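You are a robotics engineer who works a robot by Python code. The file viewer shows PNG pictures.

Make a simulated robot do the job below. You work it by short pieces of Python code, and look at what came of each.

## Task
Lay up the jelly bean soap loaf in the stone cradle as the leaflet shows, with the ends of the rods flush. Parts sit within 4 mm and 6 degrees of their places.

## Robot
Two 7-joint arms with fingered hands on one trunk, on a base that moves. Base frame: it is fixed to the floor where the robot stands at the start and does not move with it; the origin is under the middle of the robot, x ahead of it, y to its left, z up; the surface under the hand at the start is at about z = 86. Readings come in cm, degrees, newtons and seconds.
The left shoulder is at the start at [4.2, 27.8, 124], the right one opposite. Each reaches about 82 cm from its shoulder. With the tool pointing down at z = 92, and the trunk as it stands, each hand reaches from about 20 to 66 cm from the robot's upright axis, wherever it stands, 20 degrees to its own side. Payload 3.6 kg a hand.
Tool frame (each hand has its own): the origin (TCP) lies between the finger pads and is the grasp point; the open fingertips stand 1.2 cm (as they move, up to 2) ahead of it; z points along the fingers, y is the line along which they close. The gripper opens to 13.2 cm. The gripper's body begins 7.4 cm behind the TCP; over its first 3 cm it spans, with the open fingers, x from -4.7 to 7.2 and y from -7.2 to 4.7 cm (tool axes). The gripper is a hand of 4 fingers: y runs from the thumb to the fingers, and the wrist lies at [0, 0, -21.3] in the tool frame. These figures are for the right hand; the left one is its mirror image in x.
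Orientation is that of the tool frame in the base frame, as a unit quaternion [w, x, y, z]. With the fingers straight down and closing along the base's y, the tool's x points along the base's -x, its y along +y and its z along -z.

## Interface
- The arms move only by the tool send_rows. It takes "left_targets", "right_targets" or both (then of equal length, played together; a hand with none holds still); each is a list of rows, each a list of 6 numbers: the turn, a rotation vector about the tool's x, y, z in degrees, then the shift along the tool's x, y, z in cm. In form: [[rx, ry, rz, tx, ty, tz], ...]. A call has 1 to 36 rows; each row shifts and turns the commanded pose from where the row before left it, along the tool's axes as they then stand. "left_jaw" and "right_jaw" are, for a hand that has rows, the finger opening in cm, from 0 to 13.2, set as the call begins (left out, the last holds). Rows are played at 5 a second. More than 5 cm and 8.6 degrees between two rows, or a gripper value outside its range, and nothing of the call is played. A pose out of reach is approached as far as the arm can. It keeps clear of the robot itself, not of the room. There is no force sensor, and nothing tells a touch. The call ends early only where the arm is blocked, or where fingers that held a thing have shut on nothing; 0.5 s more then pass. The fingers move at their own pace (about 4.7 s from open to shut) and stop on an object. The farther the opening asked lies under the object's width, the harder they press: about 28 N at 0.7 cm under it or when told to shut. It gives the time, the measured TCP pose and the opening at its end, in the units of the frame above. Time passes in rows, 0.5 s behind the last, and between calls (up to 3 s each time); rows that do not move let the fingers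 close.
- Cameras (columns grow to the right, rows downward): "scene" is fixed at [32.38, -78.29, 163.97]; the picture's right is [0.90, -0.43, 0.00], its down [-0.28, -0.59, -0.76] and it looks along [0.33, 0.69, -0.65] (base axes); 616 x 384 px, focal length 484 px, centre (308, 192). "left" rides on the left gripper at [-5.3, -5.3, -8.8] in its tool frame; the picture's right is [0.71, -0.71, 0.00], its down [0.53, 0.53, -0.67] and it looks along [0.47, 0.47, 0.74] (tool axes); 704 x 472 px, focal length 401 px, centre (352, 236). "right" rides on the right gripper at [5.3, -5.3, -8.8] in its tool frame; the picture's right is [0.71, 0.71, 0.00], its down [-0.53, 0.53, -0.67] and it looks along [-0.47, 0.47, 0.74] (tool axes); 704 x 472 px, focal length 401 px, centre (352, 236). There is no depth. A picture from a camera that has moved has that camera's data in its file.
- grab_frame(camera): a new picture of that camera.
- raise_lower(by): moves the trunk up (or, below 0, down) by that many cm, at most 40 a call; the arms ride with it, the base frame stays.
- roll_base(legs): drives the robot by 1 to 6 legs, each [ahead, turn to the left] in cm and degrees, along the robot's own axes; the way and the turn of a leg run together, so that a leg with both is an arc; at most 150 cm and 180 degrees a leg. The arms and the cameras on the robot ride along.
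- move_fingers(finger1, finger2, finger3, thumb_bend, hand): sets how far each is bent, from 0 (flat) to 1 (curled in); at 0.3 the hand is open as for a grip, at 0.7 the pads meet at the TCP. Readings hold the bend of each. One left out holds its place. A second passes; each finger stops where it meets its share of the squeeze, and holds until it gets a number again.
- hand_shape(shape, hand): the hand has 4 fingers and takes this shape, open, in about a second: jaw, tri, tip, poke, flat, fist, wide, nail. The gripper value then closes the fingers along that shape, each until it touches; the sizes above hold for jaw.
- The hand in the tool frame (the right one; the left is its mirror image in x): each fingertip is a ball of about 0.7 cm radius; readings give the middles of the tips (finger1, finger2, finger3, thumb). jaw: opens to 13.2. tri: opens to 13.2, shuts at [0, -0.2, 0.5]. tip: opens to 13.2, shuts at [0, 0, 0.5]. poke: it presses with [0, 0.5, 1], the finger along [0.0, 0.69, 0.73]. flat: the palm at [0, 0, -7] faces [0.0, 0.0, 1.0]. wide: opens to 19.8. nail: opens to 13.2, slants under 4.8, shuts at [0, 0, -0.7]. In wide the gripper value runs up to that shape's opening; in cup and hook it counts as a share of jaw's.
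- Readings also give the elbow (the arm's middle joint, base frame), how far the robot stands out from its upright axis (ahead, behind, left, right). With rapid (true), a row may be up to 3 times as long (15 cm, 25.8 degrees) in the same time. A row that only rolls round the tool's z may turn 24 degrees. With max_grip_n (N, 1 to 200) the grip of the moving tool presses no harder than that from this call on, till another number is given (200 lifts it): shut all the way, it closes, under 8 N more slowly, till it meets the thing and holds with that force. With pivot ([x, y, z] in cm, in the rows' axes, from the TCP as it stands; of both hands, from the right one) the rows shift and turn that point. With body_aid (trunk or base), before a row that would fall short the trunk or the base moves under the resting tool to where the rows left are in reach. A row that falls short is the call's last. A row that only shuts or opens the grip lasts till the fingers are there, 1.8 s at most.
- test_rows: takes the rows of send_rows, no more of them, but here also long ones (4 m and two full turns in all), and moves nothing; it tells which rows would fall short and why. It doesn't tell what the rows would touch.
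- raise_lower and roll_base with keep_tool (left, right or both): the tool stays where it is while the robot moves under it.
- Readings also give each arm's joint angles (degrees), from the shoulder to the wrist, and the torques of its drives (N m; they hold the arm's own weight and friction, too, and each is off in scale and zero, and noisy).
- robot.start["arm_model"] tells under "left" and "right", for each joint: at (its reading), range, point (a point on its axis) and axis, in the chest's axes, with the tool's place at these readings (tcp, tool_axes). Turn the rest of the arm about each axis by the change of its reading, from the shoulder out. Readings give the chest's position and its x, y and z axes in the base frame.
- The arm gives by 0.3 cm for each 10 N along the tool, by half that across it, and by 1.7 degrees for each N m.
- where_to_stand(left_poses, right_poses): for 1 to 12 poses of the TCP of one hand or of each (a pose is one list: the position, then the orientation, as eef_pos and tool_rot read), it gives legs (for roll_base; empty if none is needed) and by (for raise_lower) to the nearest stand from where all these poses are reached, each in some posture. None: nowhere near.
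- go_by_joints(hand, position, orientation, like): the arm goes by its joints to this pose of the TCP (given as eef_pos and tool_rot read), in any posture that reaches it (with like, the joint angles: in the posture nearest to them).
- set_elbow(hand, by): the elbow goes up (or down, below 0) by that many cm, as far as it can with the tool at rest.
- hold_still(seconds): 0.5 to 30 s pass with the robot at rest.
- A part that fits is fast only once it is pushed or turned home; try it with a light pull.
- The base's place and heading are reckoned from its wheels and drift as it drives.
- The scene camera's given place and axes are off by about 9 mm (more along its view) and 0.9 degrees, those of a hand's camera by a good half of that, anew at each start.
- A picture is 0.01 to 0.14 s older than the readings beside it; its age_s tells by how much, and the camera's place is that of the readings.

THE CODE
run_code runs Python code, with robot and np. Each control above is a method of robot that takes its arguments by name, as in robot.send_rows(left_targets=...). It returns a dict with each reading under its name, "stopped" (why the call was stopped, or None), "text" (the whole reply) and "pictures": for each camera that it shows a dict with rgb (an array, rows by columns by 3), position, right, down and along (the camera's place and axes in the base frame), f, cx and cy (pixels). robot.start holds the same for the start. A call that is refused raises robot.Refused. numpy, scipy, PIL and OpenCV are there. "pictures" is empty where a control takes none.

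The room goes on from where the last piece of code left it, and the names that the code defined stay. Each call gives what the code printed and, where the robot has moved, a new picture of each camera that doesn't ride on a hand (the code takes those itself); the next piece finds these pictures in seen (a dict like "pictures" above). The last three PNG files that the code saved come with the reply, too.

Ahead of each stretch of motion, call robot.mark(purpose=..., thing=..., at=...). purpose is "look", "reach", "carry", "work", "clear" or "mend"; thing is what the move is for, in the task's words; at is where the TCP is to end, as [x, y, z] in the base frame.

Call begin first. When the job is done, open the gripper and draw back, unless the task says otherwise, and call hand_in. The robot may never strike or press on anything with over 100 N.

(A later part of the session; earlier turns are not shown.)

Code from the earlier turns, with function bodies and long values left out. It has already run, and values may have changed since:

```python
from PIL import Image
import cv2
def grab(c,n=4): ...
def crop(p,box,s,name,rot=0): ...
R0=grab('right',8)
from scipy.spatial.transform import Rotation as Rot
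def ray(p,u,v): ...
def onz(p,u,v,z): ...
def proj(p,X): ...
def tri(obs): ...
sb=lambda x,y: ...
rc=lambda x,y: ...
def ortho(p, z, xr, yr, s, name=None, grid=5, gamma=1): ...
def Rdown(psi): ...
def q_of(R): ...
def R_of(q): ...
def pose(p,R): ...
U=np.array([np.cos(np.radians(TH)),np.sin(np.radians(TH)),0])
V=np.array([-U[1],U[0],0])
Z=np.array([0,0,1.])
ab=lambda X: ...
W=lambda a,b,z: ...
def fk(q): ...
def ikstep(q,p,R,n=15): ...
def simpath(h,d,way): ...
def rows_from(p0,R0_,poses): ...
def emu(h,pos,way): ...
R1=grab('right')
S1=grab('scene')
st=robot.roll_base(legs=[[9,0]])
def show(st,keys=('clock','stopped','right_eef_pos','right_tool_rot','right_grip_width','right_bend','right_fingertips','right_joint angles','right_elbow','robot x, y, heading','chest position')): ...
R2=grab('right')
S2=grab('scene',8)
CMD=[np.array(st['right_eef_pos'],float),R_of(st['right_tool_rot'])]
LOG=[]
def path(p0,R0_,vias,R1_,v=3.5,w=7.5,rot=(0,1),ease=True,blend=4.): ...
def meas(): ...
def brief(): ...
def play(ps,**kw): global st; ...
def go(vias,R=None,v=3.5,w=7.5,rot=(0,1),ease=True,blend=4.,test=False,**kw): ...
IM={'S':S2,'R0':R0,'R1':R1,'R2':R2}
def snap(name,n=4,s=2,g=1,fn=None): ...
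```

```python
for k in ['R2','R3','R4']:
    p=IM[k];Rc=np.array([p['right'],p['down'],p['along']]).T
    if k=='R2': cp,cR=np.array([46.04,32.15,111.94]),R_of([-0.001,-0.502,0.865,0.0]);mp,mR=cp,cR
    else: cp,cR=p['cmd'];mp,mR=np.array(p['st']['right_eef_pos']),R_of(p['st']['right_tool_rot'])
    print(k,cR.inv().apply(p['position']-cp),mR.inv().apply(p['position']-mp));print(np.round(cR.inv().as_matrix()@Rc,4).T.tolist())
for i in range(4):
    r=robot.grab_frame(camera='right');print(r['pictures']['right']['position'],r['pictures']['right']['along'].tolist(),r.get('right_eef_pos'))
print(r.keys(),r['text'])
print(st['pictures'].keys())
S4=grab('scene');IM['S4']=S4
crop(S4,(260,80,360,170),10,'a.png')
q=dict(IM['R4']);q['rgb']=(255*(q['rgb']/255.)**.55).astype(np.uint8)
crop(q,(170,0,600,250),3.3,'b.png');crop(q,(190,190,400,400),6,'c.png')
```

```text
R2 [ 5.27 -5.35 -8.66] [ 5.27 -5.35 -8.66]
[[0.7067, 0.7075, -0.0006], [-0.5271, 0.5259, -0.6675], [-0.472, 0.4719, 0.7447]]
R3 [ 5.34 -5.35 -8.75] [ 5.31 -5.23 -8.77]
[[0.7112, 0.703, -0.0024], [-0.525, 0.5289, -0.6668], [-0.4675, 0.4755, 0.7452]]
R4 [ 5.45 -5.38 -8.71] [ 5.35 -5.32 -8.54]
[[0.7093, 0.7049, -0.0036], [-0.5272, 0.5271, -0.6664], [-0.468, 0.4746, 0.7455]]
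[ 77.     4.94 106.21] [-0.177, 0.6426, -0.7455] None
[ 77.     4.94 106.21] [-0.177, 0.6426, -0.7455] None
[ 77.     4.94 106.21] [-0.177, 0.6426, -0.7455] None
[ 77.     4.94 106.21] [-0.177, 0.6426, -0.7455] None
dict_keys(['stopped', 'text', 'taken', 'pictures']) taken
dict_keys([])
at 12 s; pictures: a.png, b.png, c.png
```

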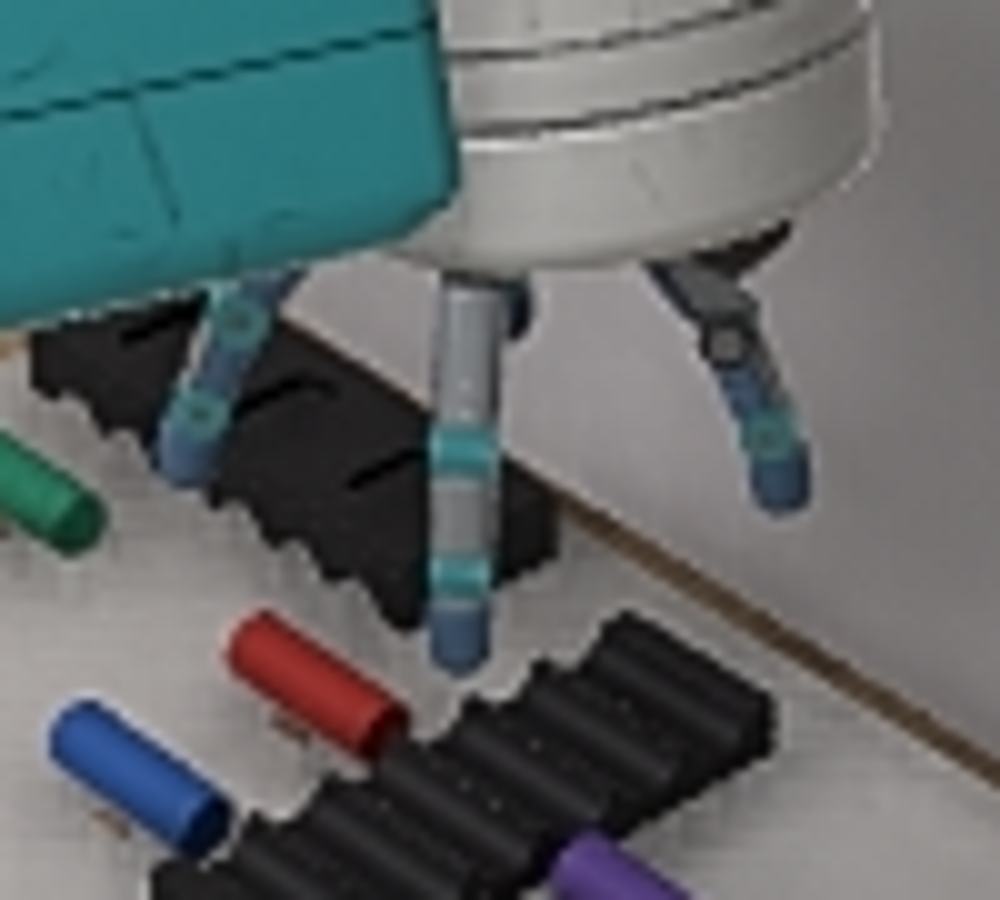

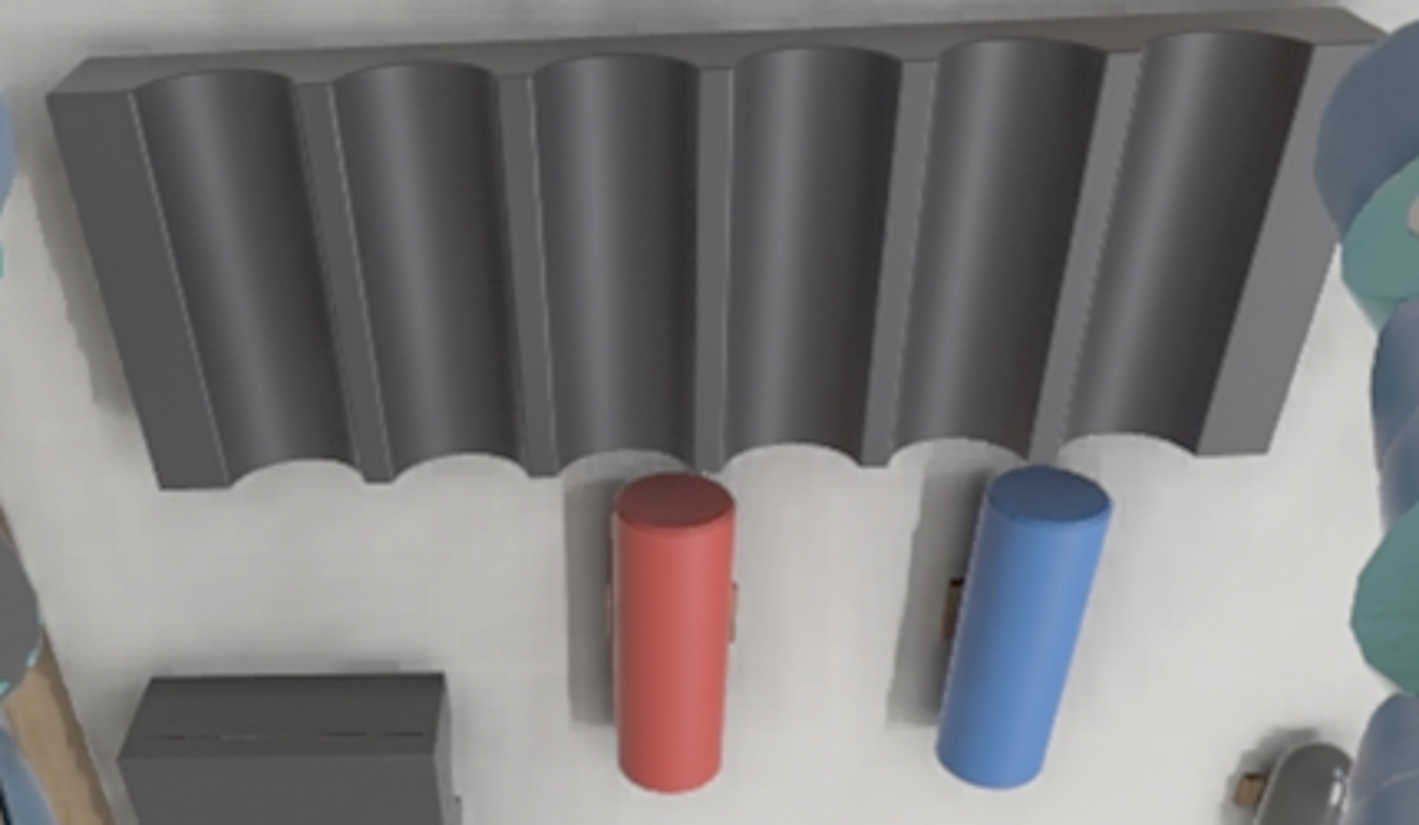

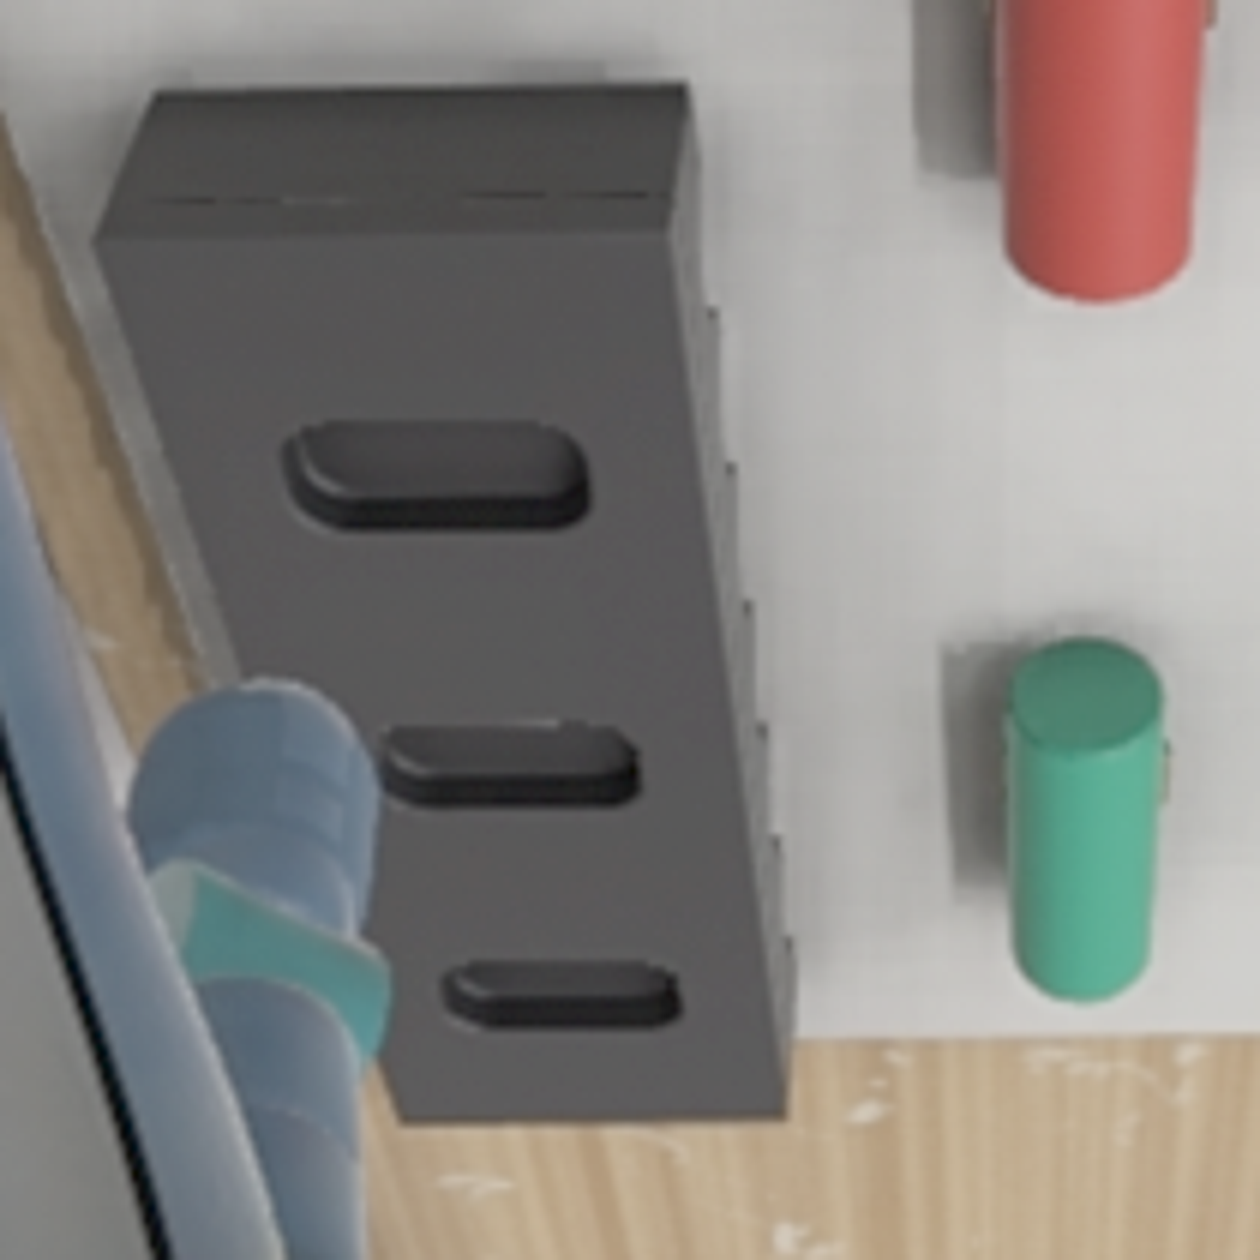

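```python
src=r'''
from scipy.ndimage import map_coordinates,gaussian_filter1d
M_ab=np.array([U,V,Z])
s2=np.sqrt(.5);_al=np.array([-0.4718,0.4718,0.7448]);_al/=np.linalg.norm(_al);_r=np.array([s2,s2,0])
RC=np.array([_r,np.cross(_al,_r),_al]).T;PC=np.array([5.33,-5.33,-8.75])
def par(n,v,s): PV[n]=float(v);PR[n]=(float(v),s)
def par6(n,sp,sr):
    for i in range(6): par(n+str(i),0,sp if i<3 else sr)
g6=lambda n:np.array([PV[n+str(i)] for i in range(6)])
n6=lambda n:[n+str(i) for i in range(6)]
def rv(x): return cv2.Rodrigues(np.radians(np.asarray(x,float)))[0]
def camR(p):
    u_,_,vt=np.linalg.svd(np.array([p['right'],p['down'],p['along']]).T);return M_ab@u_@vt
def reg(k,sp=.06,sr=.1):
    p=IM[k]
    p['F']=p['rgb'].astype(np.float32)
    if k[0]=='S': p['R']=camR(p);p['t']=M_ab@p['position'];return
    Rt=camR(p)@RC.T;t=M_ab@p['position']-Rt@PC
    if 'st' in p: t=(t+M_ab@np.array(p['st']['right_eef_pos']))/2
    p['Rt']=Rt;p['tt']=t;par6(k+'_',sp,sr)
def tool(k):
    k=IM[k].get('tool',k);p=IM[k];e=g6(k+'_');return rv(e[3:])@p['Rt'],p['tt']+e[:3]
def cam(k):
    p=IM[k]
    if k[0]=='S': e=g6('sc');return p['R']@rv(e[3:]),p['t']+p['R']@e[:3]
    Rt,t=tool(k);m=g6('mt');return Rt@RC@rv(m[3:]),t+Rt@(PC+m[:3])
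def campars(k): return n6('sc') if k[0]=='S' else n6('mt')+n6(k+'_')
def pj(k,X):
    R,t=cam(k);p=IM[k];d=(np.asarray(X,float)-t)@R
    return d[...,:2]/np.maximum(d[...,2:],.3)*p['f']+[p['cx'],p['cy']]
def bp(k,uv,z):
    R,t=cam(k);p=IM[k];uv=np.asarray(uv,float)
    d=np.concatenate([(uv-[p['cx'],p['cy']])/p['f'],np.ones(uv.shape[:-1]+(1,))],-1)@R.T
    return t+d*((z-t[2])/d[...,2:])
def obj(n,kind,a,b,yaw,zp,dz=0,sz=1e-3,st_=1e-3,held=False,sp=2,sy=10):
    OB[n]=dict(kind=kind,zp=zp,held=held)
    par(n+'.a',a,sp);par(n+'.b',b,sp);par(n+'.yaw',yaw,sy);par(n+'.z',dz,sz);par(n+'.p',0,st_);par(n+'.r',0,st_ if kind not in('rod','bean') else 1e-3)
def opars(n,k):
    o=OB[n];l=[n+s for s in('.a','.b','.yaw','.z','.p','.r')]+list(o['zp'])+DIM[o['kind']]
    if o['held']: l+=n6(IM[k].get('tool',k)+'_')
    return l
def opose(n,k=None):
    o=OB[n];R=rv([0,0,PV[n+'.yaw']])@rv([PV[n+'.r'],PV[n+'.p'],0]);t=np.array([PV[n+'.a'],PV[n+'.b'],PV[n+'.z']+sum(PV[z] for z in o['zp'])])
    if o['held']:
        Rt,tt=tool(k);Rt=Rt@np.diag([-1.,1,-1]);return Rt@R,Rt@t+tt
    return R,t
def dims(kind): return np.array([PV[d] for d in DIM[kind]]+[1.])
DIM={'rod':['rodL','rodR'],'bean':['beanL','beanR'],'base':['sL','sW','bH','pitch','gw'],'top':['tL','tW','tH','ppitch','pL','pW'],'tray':['trL','trW'],
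 'tips':['tipR'],'cradle':['cL','cW','oL','oW','iL','iW','wH','wgL','dotx','doty','dotr']}
def Cf(kind,*ax):
    c=np.zeros((3,len(DIM[kind])+1))
    for i,d in enumerate(ax):
        for kk,v in d.items(): c[i,(DIM[kind]+['1']).index(kk)]=v
    return c
def seg(c0,c1,n,m=.08):
    s=np.linspace(m,1-m,n)[:,None,None];return c0*(1-s)+c1*s,np.repeat((c1-c0)[None],n,0)
def boxes(n):
    kd=OB[n]['kind'];d=dims(kd)
    if kd=='rod': return [((-d[0]/2,-d[1]*.9,-d[1]*.9),(d[0]/2,d[1]*.9,d[1]*.9))]
    if kd=='bean': return [((-d[0]/2-d[1]*.8,-d[1]*.8,-d[1]*.8),(d[0]/2+d[1]*.8,d[1]*.8,d[1]*.8))]
    if kd in('base','top'): return [((-d[0]/2,-d[1]/2,0),(d[0]/2,d[1]/2,d[2]))]
    if kd=='cradle':
        oL,oW,iL,iW,H,wg=d[2:8];o=[]
        for s in(-1,1):
            o.append(((s*iL/2,-oW/2,0),(s*oL/2,oW/2,H)))
            for u_ in(-1,1): o.append(((s*wg/2,u_*iW/2,0),(s*oL/2,u_*oW/2,H)))
        return [(np.minimum(a,b),np.maximum(a,b)) for a,b in o]
    return []
def samples(n,k):
    kd=OB[n]['kind'];d=dims(kd);R,t=opose(n,k);c=R.T@(cam(k)[1]-t);S=[];C=lambda *a:Cf(kd,*a)
    def curve(f,ts): S.append((np.array([f(x) for x in ts]),np.array([f(x+1e-3)-f(x-1e-3) for x in ts]))) if len(ts) else None
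    def sphere(c0,rn,r,axis,lim,nn=24):
        v=c-c0@d;D=np.linalg.norm(v);v/=D;e1=np.cross(v,[.3,.5,.8]);e1/=np.linalg.norm(e1);e2=np.cross(v,e1);sa=r/D;ca=np.sqrt(1-sa*sa)
        nf=lambda x:sa*v+ca*(np.cos(x)*e1+np.sin(x)*e2)
        curve(lambda x:c0+C(*[{rn:y} for y in nf(x)]),[x for x in np.linspace(0,2*np.pi,nn,endpoint=False) if nf(x)@axis>lim])
    if kd in('rod','bean'):
        Ln,rn=DIM[kd];ph=np.arctan2(c[2],c[1]);da=np.arccos(d[1]/np.hypot(c[1],c[2]))
        f=lambda s,x:C({Ln:s/2},{rn:np.cos(x)},{rn:np.sin(x)})
        for x in(ph-da,ph+da): S.append(seg(f(-1,x),f(1,x),12 if kd=='rod' else 5))
        for s in(-1,1):
            if kd=='bean': sphere(C({Ln:s/2},{},{}),rn,d[1],np.array([s,0,0]),0)
            elif s*c[0]>d[0]/2: curve(lambda x:f(s,x),np.linspace(ph+da+.5,ph+2*np.pi-da-.5,9))
            else: curve(lambda x:f(s,x),np.linspace(ph-da+.5,ph+da-.5,9))
    if kd=='tips':
        for v in OB[n]['tips']: sphere(C({'1':-v[0]},{'1':v[1]},{'1':-v[2]}),'tipR',d[0],np.array([0,0,-1.]),0.05,32)
    if kd in('base','top'):
        Ln,Wn,Hn=DIM[kd][:3];f=lambda x,y,z:C({Ln:x/2},{Wn:y/2},{Hn:z})
        for s in(-1,1):
            zf=0 if kd=='base' else 1
            S.append(seg(f(-1,s,zf),f(1,s,zf),24,.03))
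            for z in(0,1): S.append(seg(f(s,-1,z),f(s,1,z),10))
            for u_ in(-1,1): S.append(seg(f(s,u_,0),f(s,u_,1),3,.25))
        if kd=='base' and k[0]!='S':
            g=lambda i,e,y:C({'pitch':i,'gw':e/2},{Wn:y/2},{Hn:1})
            if np.linalg.norm(c)<30:
                for i in np.arange(6)-2.5:
                    for e in(-1,1): S.append(seg(g(i,e,-1),g(i,e,1),4))
                for y in(-1,1):
                    for i in np.arange(5)-2.5: S.append(seg(g(i,1,y),g(i+1,-1,y),2,.4))
                    for s in(-1,1): S.append(seg(g(2.5*s,s,y),f(s,y,1),3,.25))
        if kd=='top' and k[0]!='S' and np.linalg.norm(c)<32 and not OB[n].get('nopock'):
            for i in(-1,0,1):
                for e in(-1,1):
                    S.append(seg(C({'ppitch':i,'pW':e/2},{'1':-.7},{Hn:1}),C({'ppitch':i,'pW':e/2},{'1':.7},{Hn:1}),4))
                    S.append(seg(C({'ppitch':i,'1':-.1},{'pL':e/2},{Hn:1}),C({'ppitch':i,'1':.1},{'pL':e/2},{Hn:1}),2))
    if kd in('tray','cradle'):
        Ln,Wn=DIM[kd][:2];f=lambda x,y:C({Ln:x/2},{Wn:y/2},{})
        for s in(-1,1):
            S.append(seg(f(-1,s),f(1,s),20,.03));S.append(seg(f(s,-1),f(s,1),20,.03))
    if kd=='cradle':
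        for s in(-1,1):
            f=lambda xn,yn,u_,z:C({xn:s/2},{yn:u_/2},{'wH':z})
            S.append(seg(f('oL','oW',-1,1),f('oL','oW',1,1),12));S.append(seg(f('iL','iW',-1,1),f('iL','iW',1,1),12))
            for u_ in(-1,1):
                S.append(seg(f('oL','oW',u_,1),f('wgL','oW',u_,1),5,.2));S.append(seg(f('iL','iW',u_,1),f('wgL','iW',u_,1),3,.3))
                S.append(seg(f('wgL','oW',u_,1),f('wgL','iW',u_,1),2,.35))
                S.append(seg(f('oL','oW',u_,0),f('wgL','oW',u_,0),4,.2))
                S.append(seg(f('oL','oW',u_,0),f('oL','oW',u_,1),4,.2))
            for rep in range(2): curve(lambda x:C({'dotx':s,'dotr':np.cos(x)},{'doty':1,'dotr':np.sin(x)},{}),np.linspace(0,2*np.pi,12,endpoint=False)+rep*.26)
    return np.concatenate([s[0] for s in S]),np.concatenate([s[1] for s in S])
def finger_balls(tips):
    B=[]
    for v in np.array(tips,float):
        r=np.hypot(v[0],v[1]);j=np.argmax(np.abs(v[:2]));e=np.zeros(3);e[j]=np.sign(v[j])
        ch=[(3.0,-8.5,1.15),(3.2+.44*r-.1,v[2]-4.0+max(0,5-r)*.13,1.1),(.55+.93*r,v[2]-1.2,.9),(r,v[2],.75)]
        for a,b in zip(ch,ch[1:]):
            for s in np.linspace(0,1,8):
                x=np.array(a)*(1-s)+np.array(b)*s;B.append(np.r_[e*x[0]+[0,0,x[1]],x[2]])
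    return np.array(B)
def visible(k,X,n):
    R,c=cam(k);ok=((X-c)@R[:,2])>2;p=IM[k]
    for m in p['objs']:
        if m==n and OB[m]['kind'] in('rod','bean'): continue
        Ro,to=opose(m,k);o=Ro.T@(c-to);D=(X-c)@Ro;D=np.where(np.abs(D)<1e-9,1e-9,D)
        for lo,hi in boxes(m):
            if OB[m]['kind'] in('base','top') and n and OB[n]['kind'] in('rod','bean'): hi=np.array(hi)-[0,0,.3]
            mg=-.02 if m==n else .06
            t0=(np.array(lo)-mg-o)/D;t1=(np.array(hi)+mg-o)/D
            tn=np.minimum(t0,t1).max(1);tf=np.maximum(t0,t1).min(1);ok&=~((tn<tf)&(tn<1)&(tf>0))
    kt=p.get('tool',k)
    if kt[0]!='S' and not(n and OB[n]['kind']=='tips'):
        B=finger_balls(IM[kt]['st']['right_fingertips'] if 'st' in IM[kt] else TIP0);Rt,tt=tool(k);Bc=B[:,:3]@Rt.T+tt-c
        D=X-c;L=np.linalg.norm(D,axis=1);D=D/L[:,None];al=np.clip(D@Bc.T,0,L[:,None])
        ok&=~(np.linalg.norm(al[...,None]*D[:,None]-Bc[None],axis=2)<B[:,3]).any(1)
    uv=pj(k,X);h,w=p['rgb'].shape[:2]
    ok&=(uv[:,0]>3)&(uv[:,0]<w-3)&(uv[:,1]>3)&(uv[:,1]<h-(18 if k[0]!='S' else 3))
    for poly in p.get('mask',[]): ok&=np.array([cv2.pointPolygonTest(np.float32(poly),(float(a),float(b)),False)<0 for a,b in uv])
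    return ok
def world(n,k,C):
    R,t=opose(n,k);return (C@dims(OB[n]['kind']))@R.T+t
def measure(k,n,rad=4,thr=4):
    C,T=samples(n,k);X=world(n,k,C);ok=visible(k,X,n);C,T,X=C[ok],T[ok],X[ok]
    BL.pop((k,n),None)
    if len(C)<3: return
    Tw=(T@dims(OB[n]['kind']))@opose(n,k)[0].T;Tw/=np.linalg.norm(Tw,axis=1)[:,None]
    uv=pj(k,X);tg=pj(k,X+Tw*.01)-uv;tg/=np.linalg.norm(tg,axis=1)[:,None];N=tg[:,::-1]*[1,-1]
    s=np.arange(-rad-1.5,rad+1.51,.25)
    Q=uv[:,None,None]+s[None,:,None,None]*N[:,None,None]+np.array([-1,0,1.])[None,None,:,None]*tg[:,None,None]-.5
    pr=np.stack([map_coordinates(IM[k]['F'][...,ch],[Q[...,1],Q[...,0]],order=1,mode='nearest').mean(2) for ch in range(3)],-1)
    if OB[n]['kind'] in('rod','bean'): pr=(pr-pr.mean(2,keepdims=True))*1.6+pr.mean(2,keepdims=True)*.45
    if OB[n]['kind'] in('base','top'): thr=thr*.6
    g=np.linalg.norm(gaussian_filter1d(pr,2.0,axis=1,order=1,mode='nearest'),axis=2)*4
    pk=(g[:,1:-1]>=g[:,:-2])&(g[:,1:-1]>=g[:,2:])&(np.abs(s[1:-1])<=rad)
    sc=np.sqrt(g[:,1:-1])*pk*np.exp(-.5*(s[1:-1]/rad)**2);j=sc.argmax(1)+1;i=np.arange(len(j))
    a,b,c=g[i,j-1],g[i,j],g[i,j+1];off=s[j]+.25*.5*(a-c)/np.minimum(a-2*b+c,-1e-6)
    ok=(sc.max(1)>0)&(b>thr);C,N=C[ok],N[ok];E=uv[ok]+off[ok,None]*N
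    if len(C)<3: return
    sg=OB[n].get('sig',.7)*(1 if not(OB[n]['kind']=='tips' and k[0]!='S') else 4)
    BL[(k,n)]=dict(f=lambda:((pj(k,world(n,k,C))-E)*N).sum(1)/sg,p=campars(k)+opars(n,k),E=E,sg=sg)
def addpts(k,n,lst,sg=.7):
    C=np.array([Cf(OB[n]['kind'],*c) for c,uv in lst]);E=np.array([uv for c,uv in lst],float)
    BL[(k,n,'pts')]=dict(f=lambda:(pj(k,world(n,k,C))-E).ravel()/sg,p=campars(k)+opars(n,k),sg=sg,lin=True)
def solve(it=5,keys=None,free=None):
    global COV
    bl=[BL[x] for x in (keys or BL) if x in BL]
    names=sorted({p for b in bl for p in b['p'] if PR[p][1]>2e-3 and (free is None or free(p))});ix={p:i for i,p in enumerate(names)}
    for _ in range(it):
        H=np.diag([PR[p][1]**-2. for p in names]);g=np.array([(PV[p]-PR[p][0])/PR[p][1]**2 for p in names])
        for b in bl:
            ps=[p for p in dict.fromkeys(b['p']) if p in ix]
            if not ps: continue
            r=b['f']();J=np.zeros((len(r),len(ps)))
            for j,p in enumerate(ps):
                PV[p]+=1e-4;J[:,j]=(b['f']()-r)/1e-4;PV[p]-=1e-4
            w=np.ones(len(r)) if b.get('lin') else 1/(1+r*r);I=[ix[p] for p in ps]
            H[np.ix_(I,I)]+=J.T@(J*w[:,None]);g[I]+=J.T@(w*r)
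        dx=-np.linalg.solve(H,g)
        for p,x in zip(names,dx): PV[p]+=x
    COV.update(zip(names,np.sqrt(np.diag(np.linalg.inv(H)))))
def overlay(k,box=None,s=2,fn='o.png',g=.7,objs=None,all_=False):
    p=IM[k];h,w=p['rgb'].shape[:2];box=box or(0,0,w,h)
    im=Image.fromarray((255*(p['rgb']/255.)**g).astype(np.uint8)).crop(box);im=np.array(im.resize((int(im.width*s),int(im.height*s)),Image.BICUBIC))
    for n in objs or p['objs']:
        X=world(n,k,samples(n,k)[0]);X=X if all_ else X[visible(k,X,n)]
        for u_ in(pj(k,X)-box[:2])*s: cv2.circle(im,tuple(int(round((x-.5)*8)) for x in u_),13,(0,255,0) if OB[n]['kind']!='rod' else(255,0,255),-1,cv2.LINE_AA,3)
    Image.fromarray(im).save(fn)
def rep(*ns):
    for n in ns:
        if n in OB: print(n,' '.join('%s %.2f(%.2f)'%(s,PV[n+'.'+s],COV.get(n+'.'+s,0)) for s in('a','b','yaw','z','p','r') if PR[n+'.'+s][1]>2e-3))
        elif n in DIM: print(' '.join('%s %.2f'%(d,PV[d]) for d in DIM[n]))
        elif n in PV: print(n,'%.2f(%.2f)'%(PV[n],COV.get(n,0)))
        else: print(n,g6(n),np.array([COV.get(x,0) for x in n6(n)]))
def resid(ks=None): print({'/'.join(x):(len(b['f']()),round(float(np.median(np.abs(b['f']()))*b['sg']),2)) for x,b in BL.items() if ks is None or x[0] in ks})
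'''
exec(src)
PV={};PR={};OB={};BL={};COV={}
TIP0=[[7.3,0,.5],[0,7.3,.5],[-7.3,0,.5],[0,-7.3,.5]]
par6('mt',.35,.35);par6('sc',1.0,.8)
for k in IM: reg(k,*((.6,.4) if k in('R0','R1') else (.07,.1)))
for k in('R0','R1'):
    par(k+'_2',0,.1);par(k+'_3',0,.1);par(k+'_4',0,.1)
for n,v,s in [('ztab',86,1),('ztray',86.4,1),('zcr',88,1),('rodL',5.6,1),('rodR',1,.3),('beanL',1.6,.6),('beanR',.75,.3),('sL',17,2),('sW',5.6,1),('bH',1.8,.6),('pitch',2.6,.4),('gw',2.2,.3),
 ('tL',17,2),('tW',5.6,1),('tH',2.5,1),('ppitch',4.6,.6),('pL',3.4,.5),('pW',1.6,.4),('trL',28,3),('trW',40,3),('tipR',.68,.05),
 ('cL',25,3),('cW',13,2),('oL',19,2),('oW',7.4,1),('iL',17.5,2),('iW',6,1),('wH',4,1),('wgL',16,2),('dotx',6.5,1),('doty',5,1),('dotr',.8,.3)]: par(n,v,s)
obj('TRAY','tray',72.5,-1.5,0,['ztray']);obj('BASE','base',75,-7.5,0,['ztray']);obj('TOP','top',82,8,90,['ztray']);obj('CR','cradle',53,-39,90,['zcr'])
sb2=lambda x,y:(190+x/7,90+y/7);h2=lambda x,y:(x/2,y/2);rc2=lambda x,y:(240+x/4,220+y/4);b4=lambda x,y:(170+x/3.3,y/3.3);c4=lambda x,y:(190+x/6,190+y/6)
cen={'red':dict(S=sb2(711,409),R0=rc2(624,546),R4=h2(747,388)),'blue':dict(S=sb2(589,474),R0=rc2(716,465),R4=h2(957,385)),
'green':dict(S=sb2(504,269),R0=rc2(893,629),R4=h2(741,656),R3=h2(455,302)),'yellow':dict(S=sb2(381,324),R4=h2(893,654),R3=h2(617,299)),
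'orange':dict(S=sb2(822,642),R0=rc2(393,357)),'purple':dict(S=sb2(947,572),R0=rc2(314,450)),
'bpink':dict(S=sb2(686,740),R0=rc2(476,226)),'bteal':dict(S=sb2(522,613),R0=rc2(716,315)),'bblack':dict(S=sb2(373,497),R4=h2(1131,489),R3=h2(813,36)),'byellow':dict(S=sb2(234,390),R4=h2(1057,653),R3=h2(796,303))}
O=({},{},{})
for n,d in cen.items():
    X=bp('S',d['S'],87.3);kd='bean' if n[0]=='b' and n!='blue' else 'rod'
    obj(n,kd,X[0]-1,X[1]-1,90,['ztray',kd+'R'])
    for k,uv in d.items(): addpts(k,n,[(O,uv)],1.)
bx=lambda kd,x,y,z=0:({DIM[kd][0]:x/2},{DIM[kd][1]:y/2},{DIM[kd][2]:z} if z else {})
addpts('S','TRAY',[(bx('tray',-1,1),sb2(63,376)),(bx('tray',-1,-1),sb2(722,912))]);addpts('R3','TRAY',[(bx('tray',-1,1),h2(877,426))]);addpts('R1','TRAY',[(bx('tray',-1,1),h2(479,118))])
addpts('R0','TRAY',[(bx('tray',-1,-1),rc2(347,50)),(bx('tray',1,-1),rc2(22,528))],1.5)
addpts('R4','BASE',[(bx('base',1,-1),b4(86,59)),(bx('base',1,-1,1),b4(47,95)),(bx('base',1,1,1),b4(160,490)),(bx('base',-1,1,1),b4(1270,453)),(bx('base',-1,-1),b4(1338,7))])
addpts('S','BASE',[(bx('base',-1,-1),sb2(698,645)),(bx('base',-1,1),sb2(598,572)),(bx('base',-1,1,1),sb2(597,538)),(bx('base',1,1,1),sb2(930,357)),(bx('base',1,-1,1),sb2(1034,418)),(bx('base',1,-1),sb2(1031,452))])
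addpts('R0','BASE',[(bx('base',-1,-1),rc2(527,322)),(bx('base',-1,1),rc2(665,371)),(bx('base',1,-1,1),rc2(316,599)),(bx('base',1,1,1),rc2(443,633))])
addpts('R4','TOP',[(bx('top',-1,1),c4(688,84)),(bx('top',-1,-1),c4(157,92)),(bx('top',-1,-1,1),c4(95,241)),(bx('top',-1,1,1),c4(667,232)),(bx('top',1,1,1),c4(786,1118)),(bx('top',1,-1,1),c4(402,1123))])
addpts('S','TOP',[(bx('top',-1,1),sb2(775,373)),(bx('top',1,1,1),sb2(508,157)),(bx('top',1,-1,1),sb2(614,108)),(bx('top',-1,-1,1),sb2(882,272))])
addpts('R0','TOP',[(bx('top',-1,1),rc2(594,585)),(bx('top',-1,-1,1),rc2(526,694)),(bx('top',1,-1,1),rc2(849,781)),(bx('top',1,1,1),rc2(928,730))])
sa=lambda x,y:(250+x/8,220+y/8);r4=lambda x,y:(x/4,y/4)
cw=lambda xn,s,yn,u_,z:({xn:s/2},{yn:u_/2},{'wH':z})
dot=lambda s:({'dotx':s},{'doty':1},{})
addpts('S','CR',[(bx('cradle',1,1),sa(84,322)),(bx('cradle',-1,1),sa(769,977)),(bx('cradle',-1,-1),sa(1158,658)),(dot(1),sa(277,436)),(dot(-1),sa(624,758)),
 (cw('oL',1,'oW',1,1),sa(233,238)),(cw('oL',1,'oW',-1,1),sa(456,91)),(cw('oL',-1,'oW',1,1),sa(772,711)),(cw('oL',-1,'oW',-1,1),sa(999,538)),(cw('oL',-1,'oW',1,0),sa(766,811)),
 (cw('wgL',-1,'oW',1,1),sa(719,662)),(cw('wgL',-1,'oW',-1,1),sa(944,494)),(cw('wgL',1,'oW',-1,1),sa(497,127)),(cw('iL',-1,'iW',1,1),sa(768,670)),(cw('iL',-1,'iW',-1,1),sa(946,528)),(cw('iL',1,'iW',-1,1),sa(456,127))])
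addpts('R0','CR',[(bx('cradle',1,1),r4(1343,467)),(bx('cradle',1,-1),r4(1122,866)),(bx('cradle',-1,-1),r4(31,428)),(dot(1),r4(1050,389)),
 (cw('oL',1,'oW',1,1),r4(1143,604)),(cw('oL',1,'oW',-1,1),r4(1020,848)),(cw('oL',-1,'oW',1,1),r4(77,112)),(cw('oL',-1,'oW',-1,1),r4(75,468)),(cw('oL',-1,'oW',1,0),r4(211,48)),(cw('oL',1,'oW',1,0),r4(1162,510)),
 (cw('wgL',-1,'oW',1,1),r4(194,163)),(cw('wgL',-1,'oW',-1,1),r4(178,509)),(cw('wgL',1,'oW',-1,1),r4(948,818)),(cw('iL',-1,'iW',1,1),r4(138,177)),(cw('iL',-1,'iW',-1,1),r4(133,459)),(cw('iL',1,'iW',-1,1),r4(993,808)),(cw('iL',1,'iW',1,1),r4(1086,607))])
obj('TIPS','tips',0,0,0,[],held=True,sp=1e-3,sy=1e-3);OB['TIPS']['tips']=TIP0
tp=lambda v:({'1':-v[0]},{'1':v[1]},{'1':-v[2]})
addpts('R4','TIPS',[(tp(TIP0[0]),h2(1232,85)),(tp(TIP0[1]),h2(988,647)),(tp(TIP0[2]),h2(466,646)),(tp(TIP0[3]),h2(258,85))],3)
IM['S4']['tool']='R4';s4=lambda x,y:(260+x/10,80+y/10)
addpts('S4','TIPS',[(tp(TIP0[0]),s4(460,643)),(tp(TIP0[1]),s4(184,461)),(tp(TIP0[3]),s4(780,488))],.7)
solve(8)
ALL=['TRAY','BASE','TOP','CR']+list(cen)
for k in IM: IM[k]['objs']=list(ALL)
IM['R4']['objs']+=['TIPS'];IM['S4']['objs']=['TIPS'];IM['S4']['mask']=[[(0,0),(616,0),(616,118),(0,118)]];IM['S']['mask']=[[(335,239),(396,110),(616,224),(510,378)]];IM['R0']['mask']=[[(0,125),(230,215),(130,472),(0,472)]]
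rep('mt','sc','R0_','R3_','R4_','ztray','zcr',*ALL,*DIM);resid()
overlay('R4',fn='a.png');overlay('R0',fn='b.png');overlay('S',(190,90,410,360),4.5,fn='c.png')
```

```text
mt [-0.1  -0.47  0.03 -0.17 -0.2  -0.01] [0.05 0.05 0.06 0.14 0.18 0.16]
sc [-0.11  0.81  0.17 -0.35 -0.16  0.09] [0.54 0.41 0.55 0.19 0.25 0.23]
R0_ [ 0.04  0.05  0.03 -0.01  0.   -0.01] [0.22 0.21 0.09 0.09 0.09 0.18]
R3_ [ 0.01 -0.02 -0.01 -0.01 -0.   -0.  ] [0.06 0.06 0.07 0.1  0.1  0.1 ]
R4_ [ 0.01  0.04 -0.01  0.01  0.01 -0.01] [0.06 0.06 0.06 0.09 0.09 0.09]
ztray 86.68(0.14)
zcr 87.84(0.24)
TRAY a 72.29(0.23) b -1.95(0.13) yaw 1.05(0.29)
BASE a 74.56(0.08) b -8.29(0.08) yaw 2.15(0.22)
TOP a 81.54(0.10) b 7.96(0.15) yaw 91.07(0.26)
CR a 52.00(0.21) b -40.32(0.17) yaw 90.92(0.24)
red a 74.83(0.09) b -1.81(0.11) yaw 90.00(10.00)
blue a 68.83(0.09) b -1.92(0.11) yaw 90.00(10.00)
green a 74.58(0.11) b 11.21(0.15) yaw 90.00(10.00)
yellow a 68.60(0.10) b 11.08(0.15) yaw 90.00(10.00)
orange a 69.16(0.21) b -14.84(0.17) yaw 90.00(10.00)
purple a 75.16(0.23) b -14.74(0.17) yaw 90.00(10.00)
bpink a 62.51(0.21) b -15.58(0.17) yaw 90.00(10.00)
bteal a 62.31(0.20) b -6.63(0.19) yaw 90.00(10.00)
bblack a 62.20(0.09) b 2.41(0.11) yaw 90.00(10.00)
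byellow a 61.97(0.11) b 11.38(0.16) yaw 90.00(10.00)
rodL 5.60 rodR 0.93
beanL 1.60 beanR 0.67
sL 16.55 sW 5.47 bH 1.78 pitch 2.60 gw 2.20
tL 16.58 tW 5.46 tH 2.30 ppitch 4.60 pL 3.40 pW 1.60
trL 28.01 trW 39.88
tipR 0.68
cL 24.88 cW 12.74 oL 18.85 oW 7.17 iL 17.02 iW 5.78 wH 3.97 wgL 15.43 dotx 6.25 doty 4.96 dotr 0.80
{'S/red/pts': (2, 0.42), 'R0/red/pts': (2, 0.19), 'R4/red/pts': (2, 0.12), 'S/blue/pts': (2, 0.15), 'R0/blue/pts': (2, 0.06), 'R4/blue/pts': (2, 0.06), 'S/green/pts': (2, 0.04), 'R0/green/pts': (2, 0.23), 'R4/green/pts': (2, 0.13), 'R3/green/pts': (2, 0.2), 'S/yellow/pts': (2, 0.28), 'R4/yellow/pts': (2, 0.09), 'R3/yellow/pts': (2, 0.01), 'S/orange/pts': (2, 0.02), 'R0/orange/pts': (2, 0.04), 'S/purple/pts': (2, 0.21), 'R0/purple/pts': (2, 0.1), 'S/bpink/pts': (2, 0.05), 'R0/bpink/pts': (2, 0.05), 'S/bteal/pts': (2, 0.3), 'R0/bteal/pts': (2, 0.17), 'S/bblack/pts': (2, 0.24), 'R4/bblack/pts': (2, 0.11), 'R3/bblack/pts': (2, 0.02), 'S/byellow/pts': (2, 0.34), 'R4/byellow/pts': (2, 0.12), 'R3/byellow/pts': (2, 0.12), 'S/TRAY/pts': (4, 0.29), 'R3/TRAY/pts': (2, 0.05), 'R1/TRAY/pts': (2, 0.02), 'R0/TRAY/pts': (4, 0.18), 'R4/BASE/pts': (10, 0.26), 'S/BASE/pts': (12, 0.19), 'R0/BASE/pts': (8, 0.17), 'R4/TOP/pts': (12, 0.11), 'S/TOP/pts': (8, 0.17), 'R0/TOP/pts': (8, 0.16), 'S/CR/pts': (32, 0.19), 'R0/CR/pts': (34, 0.18), 'R4/TIPS/pts': (8, 2.51), 'S4/TIPS/pts': (6, 0.3)}
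at 12 s; pictures: a.png, b.png, c.png
```

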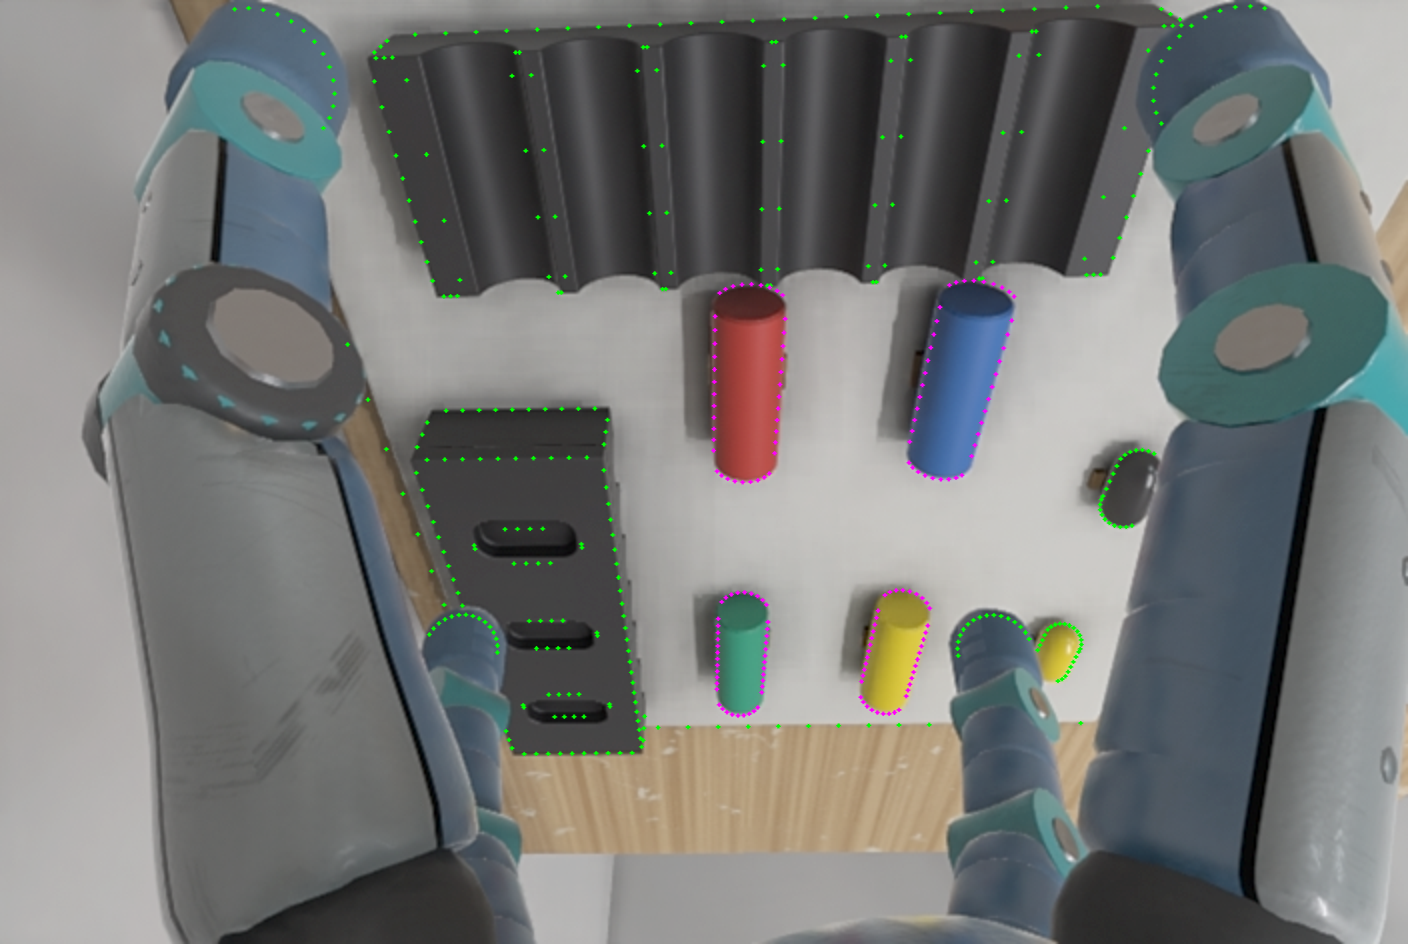

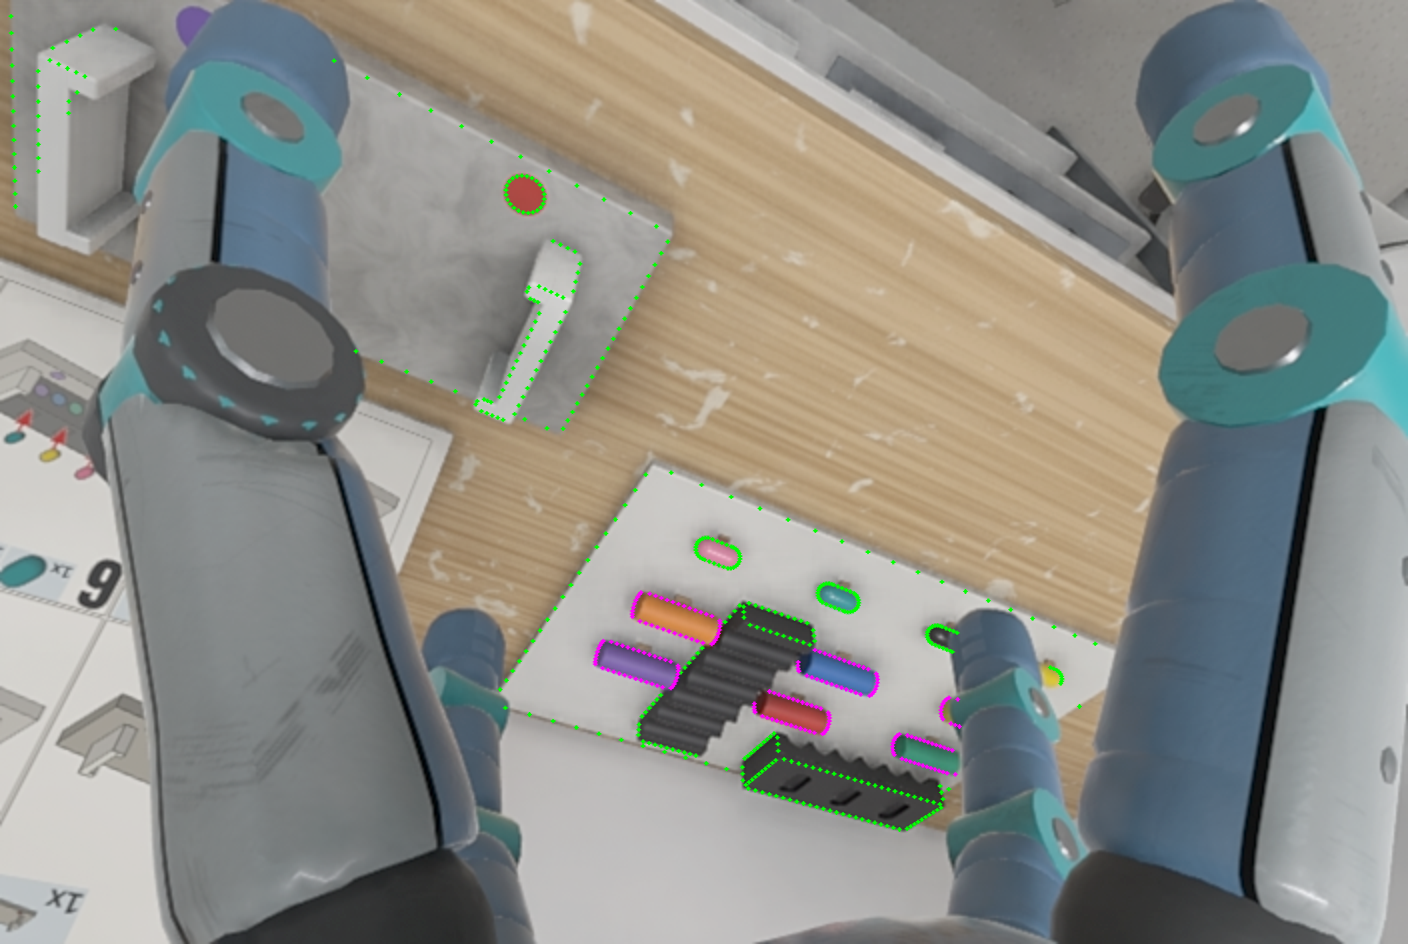

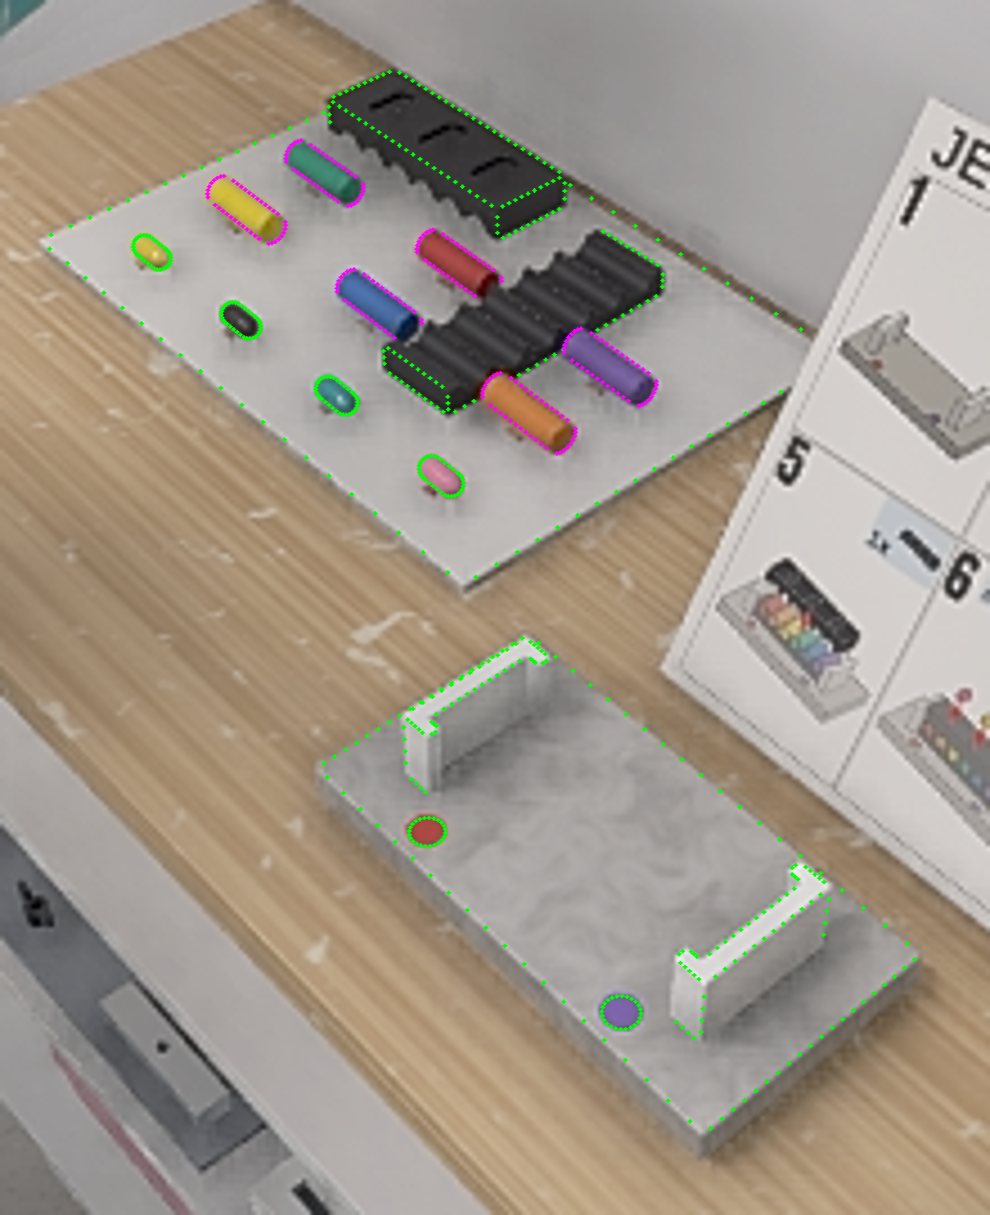

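```python
par('pitch',2.4,.2);par('gw',2.03,.2);par('ppitch',5,.3);par('rodL',5.45,.3);par('pW',1.6,.3)
BL.pop(('R4','TIPS','pts'))
addpts('R4','TIPS',[(tp(TIP0[0]),h2(1230,88)),(tp(TIP0[1]),h2(988,648)),(tp(TIP0[2]),h2(466,647)),(tp(TIP0[3]),h2(260,88))],6)
for n in cen:
    for k in cen[n]: BL.pop((k,n,'pts'))
IM['R4']['objs']=list(ALL)
def refine(ks,objs=None,rads=(3,2),it=3,**kw):
    for rad in rads:
        for k in ks:
            for n in IM[k]['objs']:
                if objs is None or n in objs: measure(k,n,rad)
        solve(it,**kw)
refine(['S','R0','R1','R2','R3','R4'])
rep('mt','sc','R0_','R2_','R3_','R4_','ztray','zcr',*ALL,*DIM);resid()
overlay('R4',fn='a.png');overlay('R3',fn='b.png')
print('wall/table back edge',bp('R4',[h2(170,0),h2(335,340),h2(410,575)],86),bp('R3',[h2(0,65),h2(125,280)],86))
```

```text
mt [-0.14 -0.51 -0.02 -0.07 -0.07  0.03] [0.08 0.07 0.09 0.08 0.15 0.16]
sc [-0.32  0.77  0.38 -0.35 -0.06  0.02] [0.39 0.2  0.44 0.08 0.17 0.15]
R0_ [ 0.12  0.09  0.12 -0.07  0.05 -0.06] [0.19 0.18 0.07 0.07 0.08 0.1 ]
R2_ [0. 0. 0. 0. 0. 0.] [0 0 0 0 0 0]
R3_ [ 0.02 -0.02 -0.05 -0.03  0.06 -0.06] [0.06 0.06 0.05 0.09 0.08 0.08]
R4_ [-0.01  0.04 -0.02  0.12 -0.02  0.08] [0.06 0.06 0.05 0.08 0.07 0.08]
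ztray 86.68(0.13)
zcr 87.99(0.15)
TRAY a 72.18(0.09) b -1.97(0.10) yaw 1.00(0.21)
BASE a 74.53(0.09) b -8.28(0.09) yaw 2.18(0.21)
TOP a 81.51(0.11) b 7.97(0.12) yaw 91.14(0.22)
CR a 51.94(0.17) b -40.29(0.16) yaw 90.90(0.21)
red a 74.81(0.09) b -1.83(0.09) yaw 91.30(0.37)
blue a 68.84(0.08) b -1.95(0.09) yaw 91.16(0.38)
green a 74.53(0.10) b 11.13(0.12) yaw 91.15(0.34)
yellow a 68.56(0.10) b 11.01(0.12) yaw 91.33(0.34)
orange a 69.12(0.10) b -14.88(0.09) yaw 90.81(0.94)
purple a 75.07(0.10) b -14.78(0.10) yaw 90.99(1.02)
bpink a 62.53(0.10) b -15.58(0.10) yaw 89.40(1.90)
bteal a 62.34(0.09) b -6.60(0.10) yaw 88.43(1.95)
bblack a 62.12(0.09) b 2.41(0.10) yaw 91.40(0.82)
byellow a 61.96(0.10) b 11.37(0.12) yaw 91.62(0.96)
rodL 5.42 rodR 0.97
beanL 1.48 beanR 0.70
sL 16.64 sW 5.52 bH 1.78 pitch 2.48 gw 2.05
tL 16.65 tW 5.52 tH 2.36 ppitch 4.99 pL 3.16 pW 1.68
trL 27.81 trW 39.80
tipR 0.68
cL 24.87 cW 12.88 oL 18.84 oW 7.18 iL 16.95 iW 5.73 wH 3.99 wgL 15.35 dotx 6.24 doty 4.91 dotr 0.87
{'S/TRAY/pts': (4, 0.35), 'R3/TRAY/pts': (2, 0.17), 'R1/TRAY/pts': (2, 0.32), 'R0/TRAY/pts': (4, 0.29), 'R4/BASE/pts': (10, 0.42), 'S/BASE/pts': (12, 0.18), 'R0/BASE/pts': (8, 0.37), 'R4/TOP/pts': (12, 0.4), 'S/TOP/pts': (8, 0.21), 'R0/TOP/pts': (8, 0.62), 'S/CR/pts': (32, 0.23), 'R0/CR/pts': (34, 0.26), 'S4/TIPS/pts': (6, 0.18), 'R4/TIPS/pts': (8, 2.9), 'S/TRAY': (64, 0.09), 'S/BASE': (55, 0.07), 'S/TOP': (80, 0.17), 'S/CR': (236, 0.12), 'S/red': (36, 0.17), 'S/blue': (36, 0.1), 'S/green': (42, 0.07), 'S/yellow': (42, 0.29), 'S/orange': (42, 0.08), 'S/purple': (42, 0.05), 'S/bpink': (34, 0.08), 'S/bteal': (34, 0.12), 'S/bblack': (34, 0.19), 'S/byellow': (34, 0.23), 'R0/TRAY': (50, 0.18), 'R0/BASE': (55, 0.19), 'R0/TOP': (84, 0.08), 'R0/CR': (153, 0.12), 'R0/red': (37, 0.29), 'R0/blue': (37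, 0.19), 'R0/green': (35, 0.2), 'R0/yellow': (12, 0.21), 'R0/orange': (42, 0.28), 'R0/purple': (42, 0.08), 'R0/bpink': (34, 0.1), 'R0/bteal': (34, 0.14), 'R0/bblack': (22, 0.1), 'R0/byellow': (9, 0.74), 'R1/TRAY': (8, 0.13), 'R1/green': (4, 0.1), 'R3/TRAY': (24, 0.19), 'R3/TOP': (9, 0.2), 'R3/green': (42, 0.2), 'R3/yellow': (42, 0.18), 'R3/bblack': (24, 0.26), 'R3/byellow': (34, 0.28), 'R4/TRAY': (18, 0.11), 'R4/BASE': (125, 0.18), 'R4/TOP': (108, 0.09), 'R4/red': (42, 0.23), 'R4/blue': (42, 0.3), 'R4/green': (42, 0.11), 'R4/yellow': (42, 0.2), 'R4/bblack': (23, 0.24), 'R4/byellow': (23, 0.13)}
wall/table back edge [[ 87.95 -11.24  86.  ]
 [ 86.98  -2.38  86.  ]
 [ 87.32   8.22  86.  ]] [[87.84  3.57 86.  ]
 [87.48 11.14 86.  ]]
at 12 s; pictures: a.png, b.png
```

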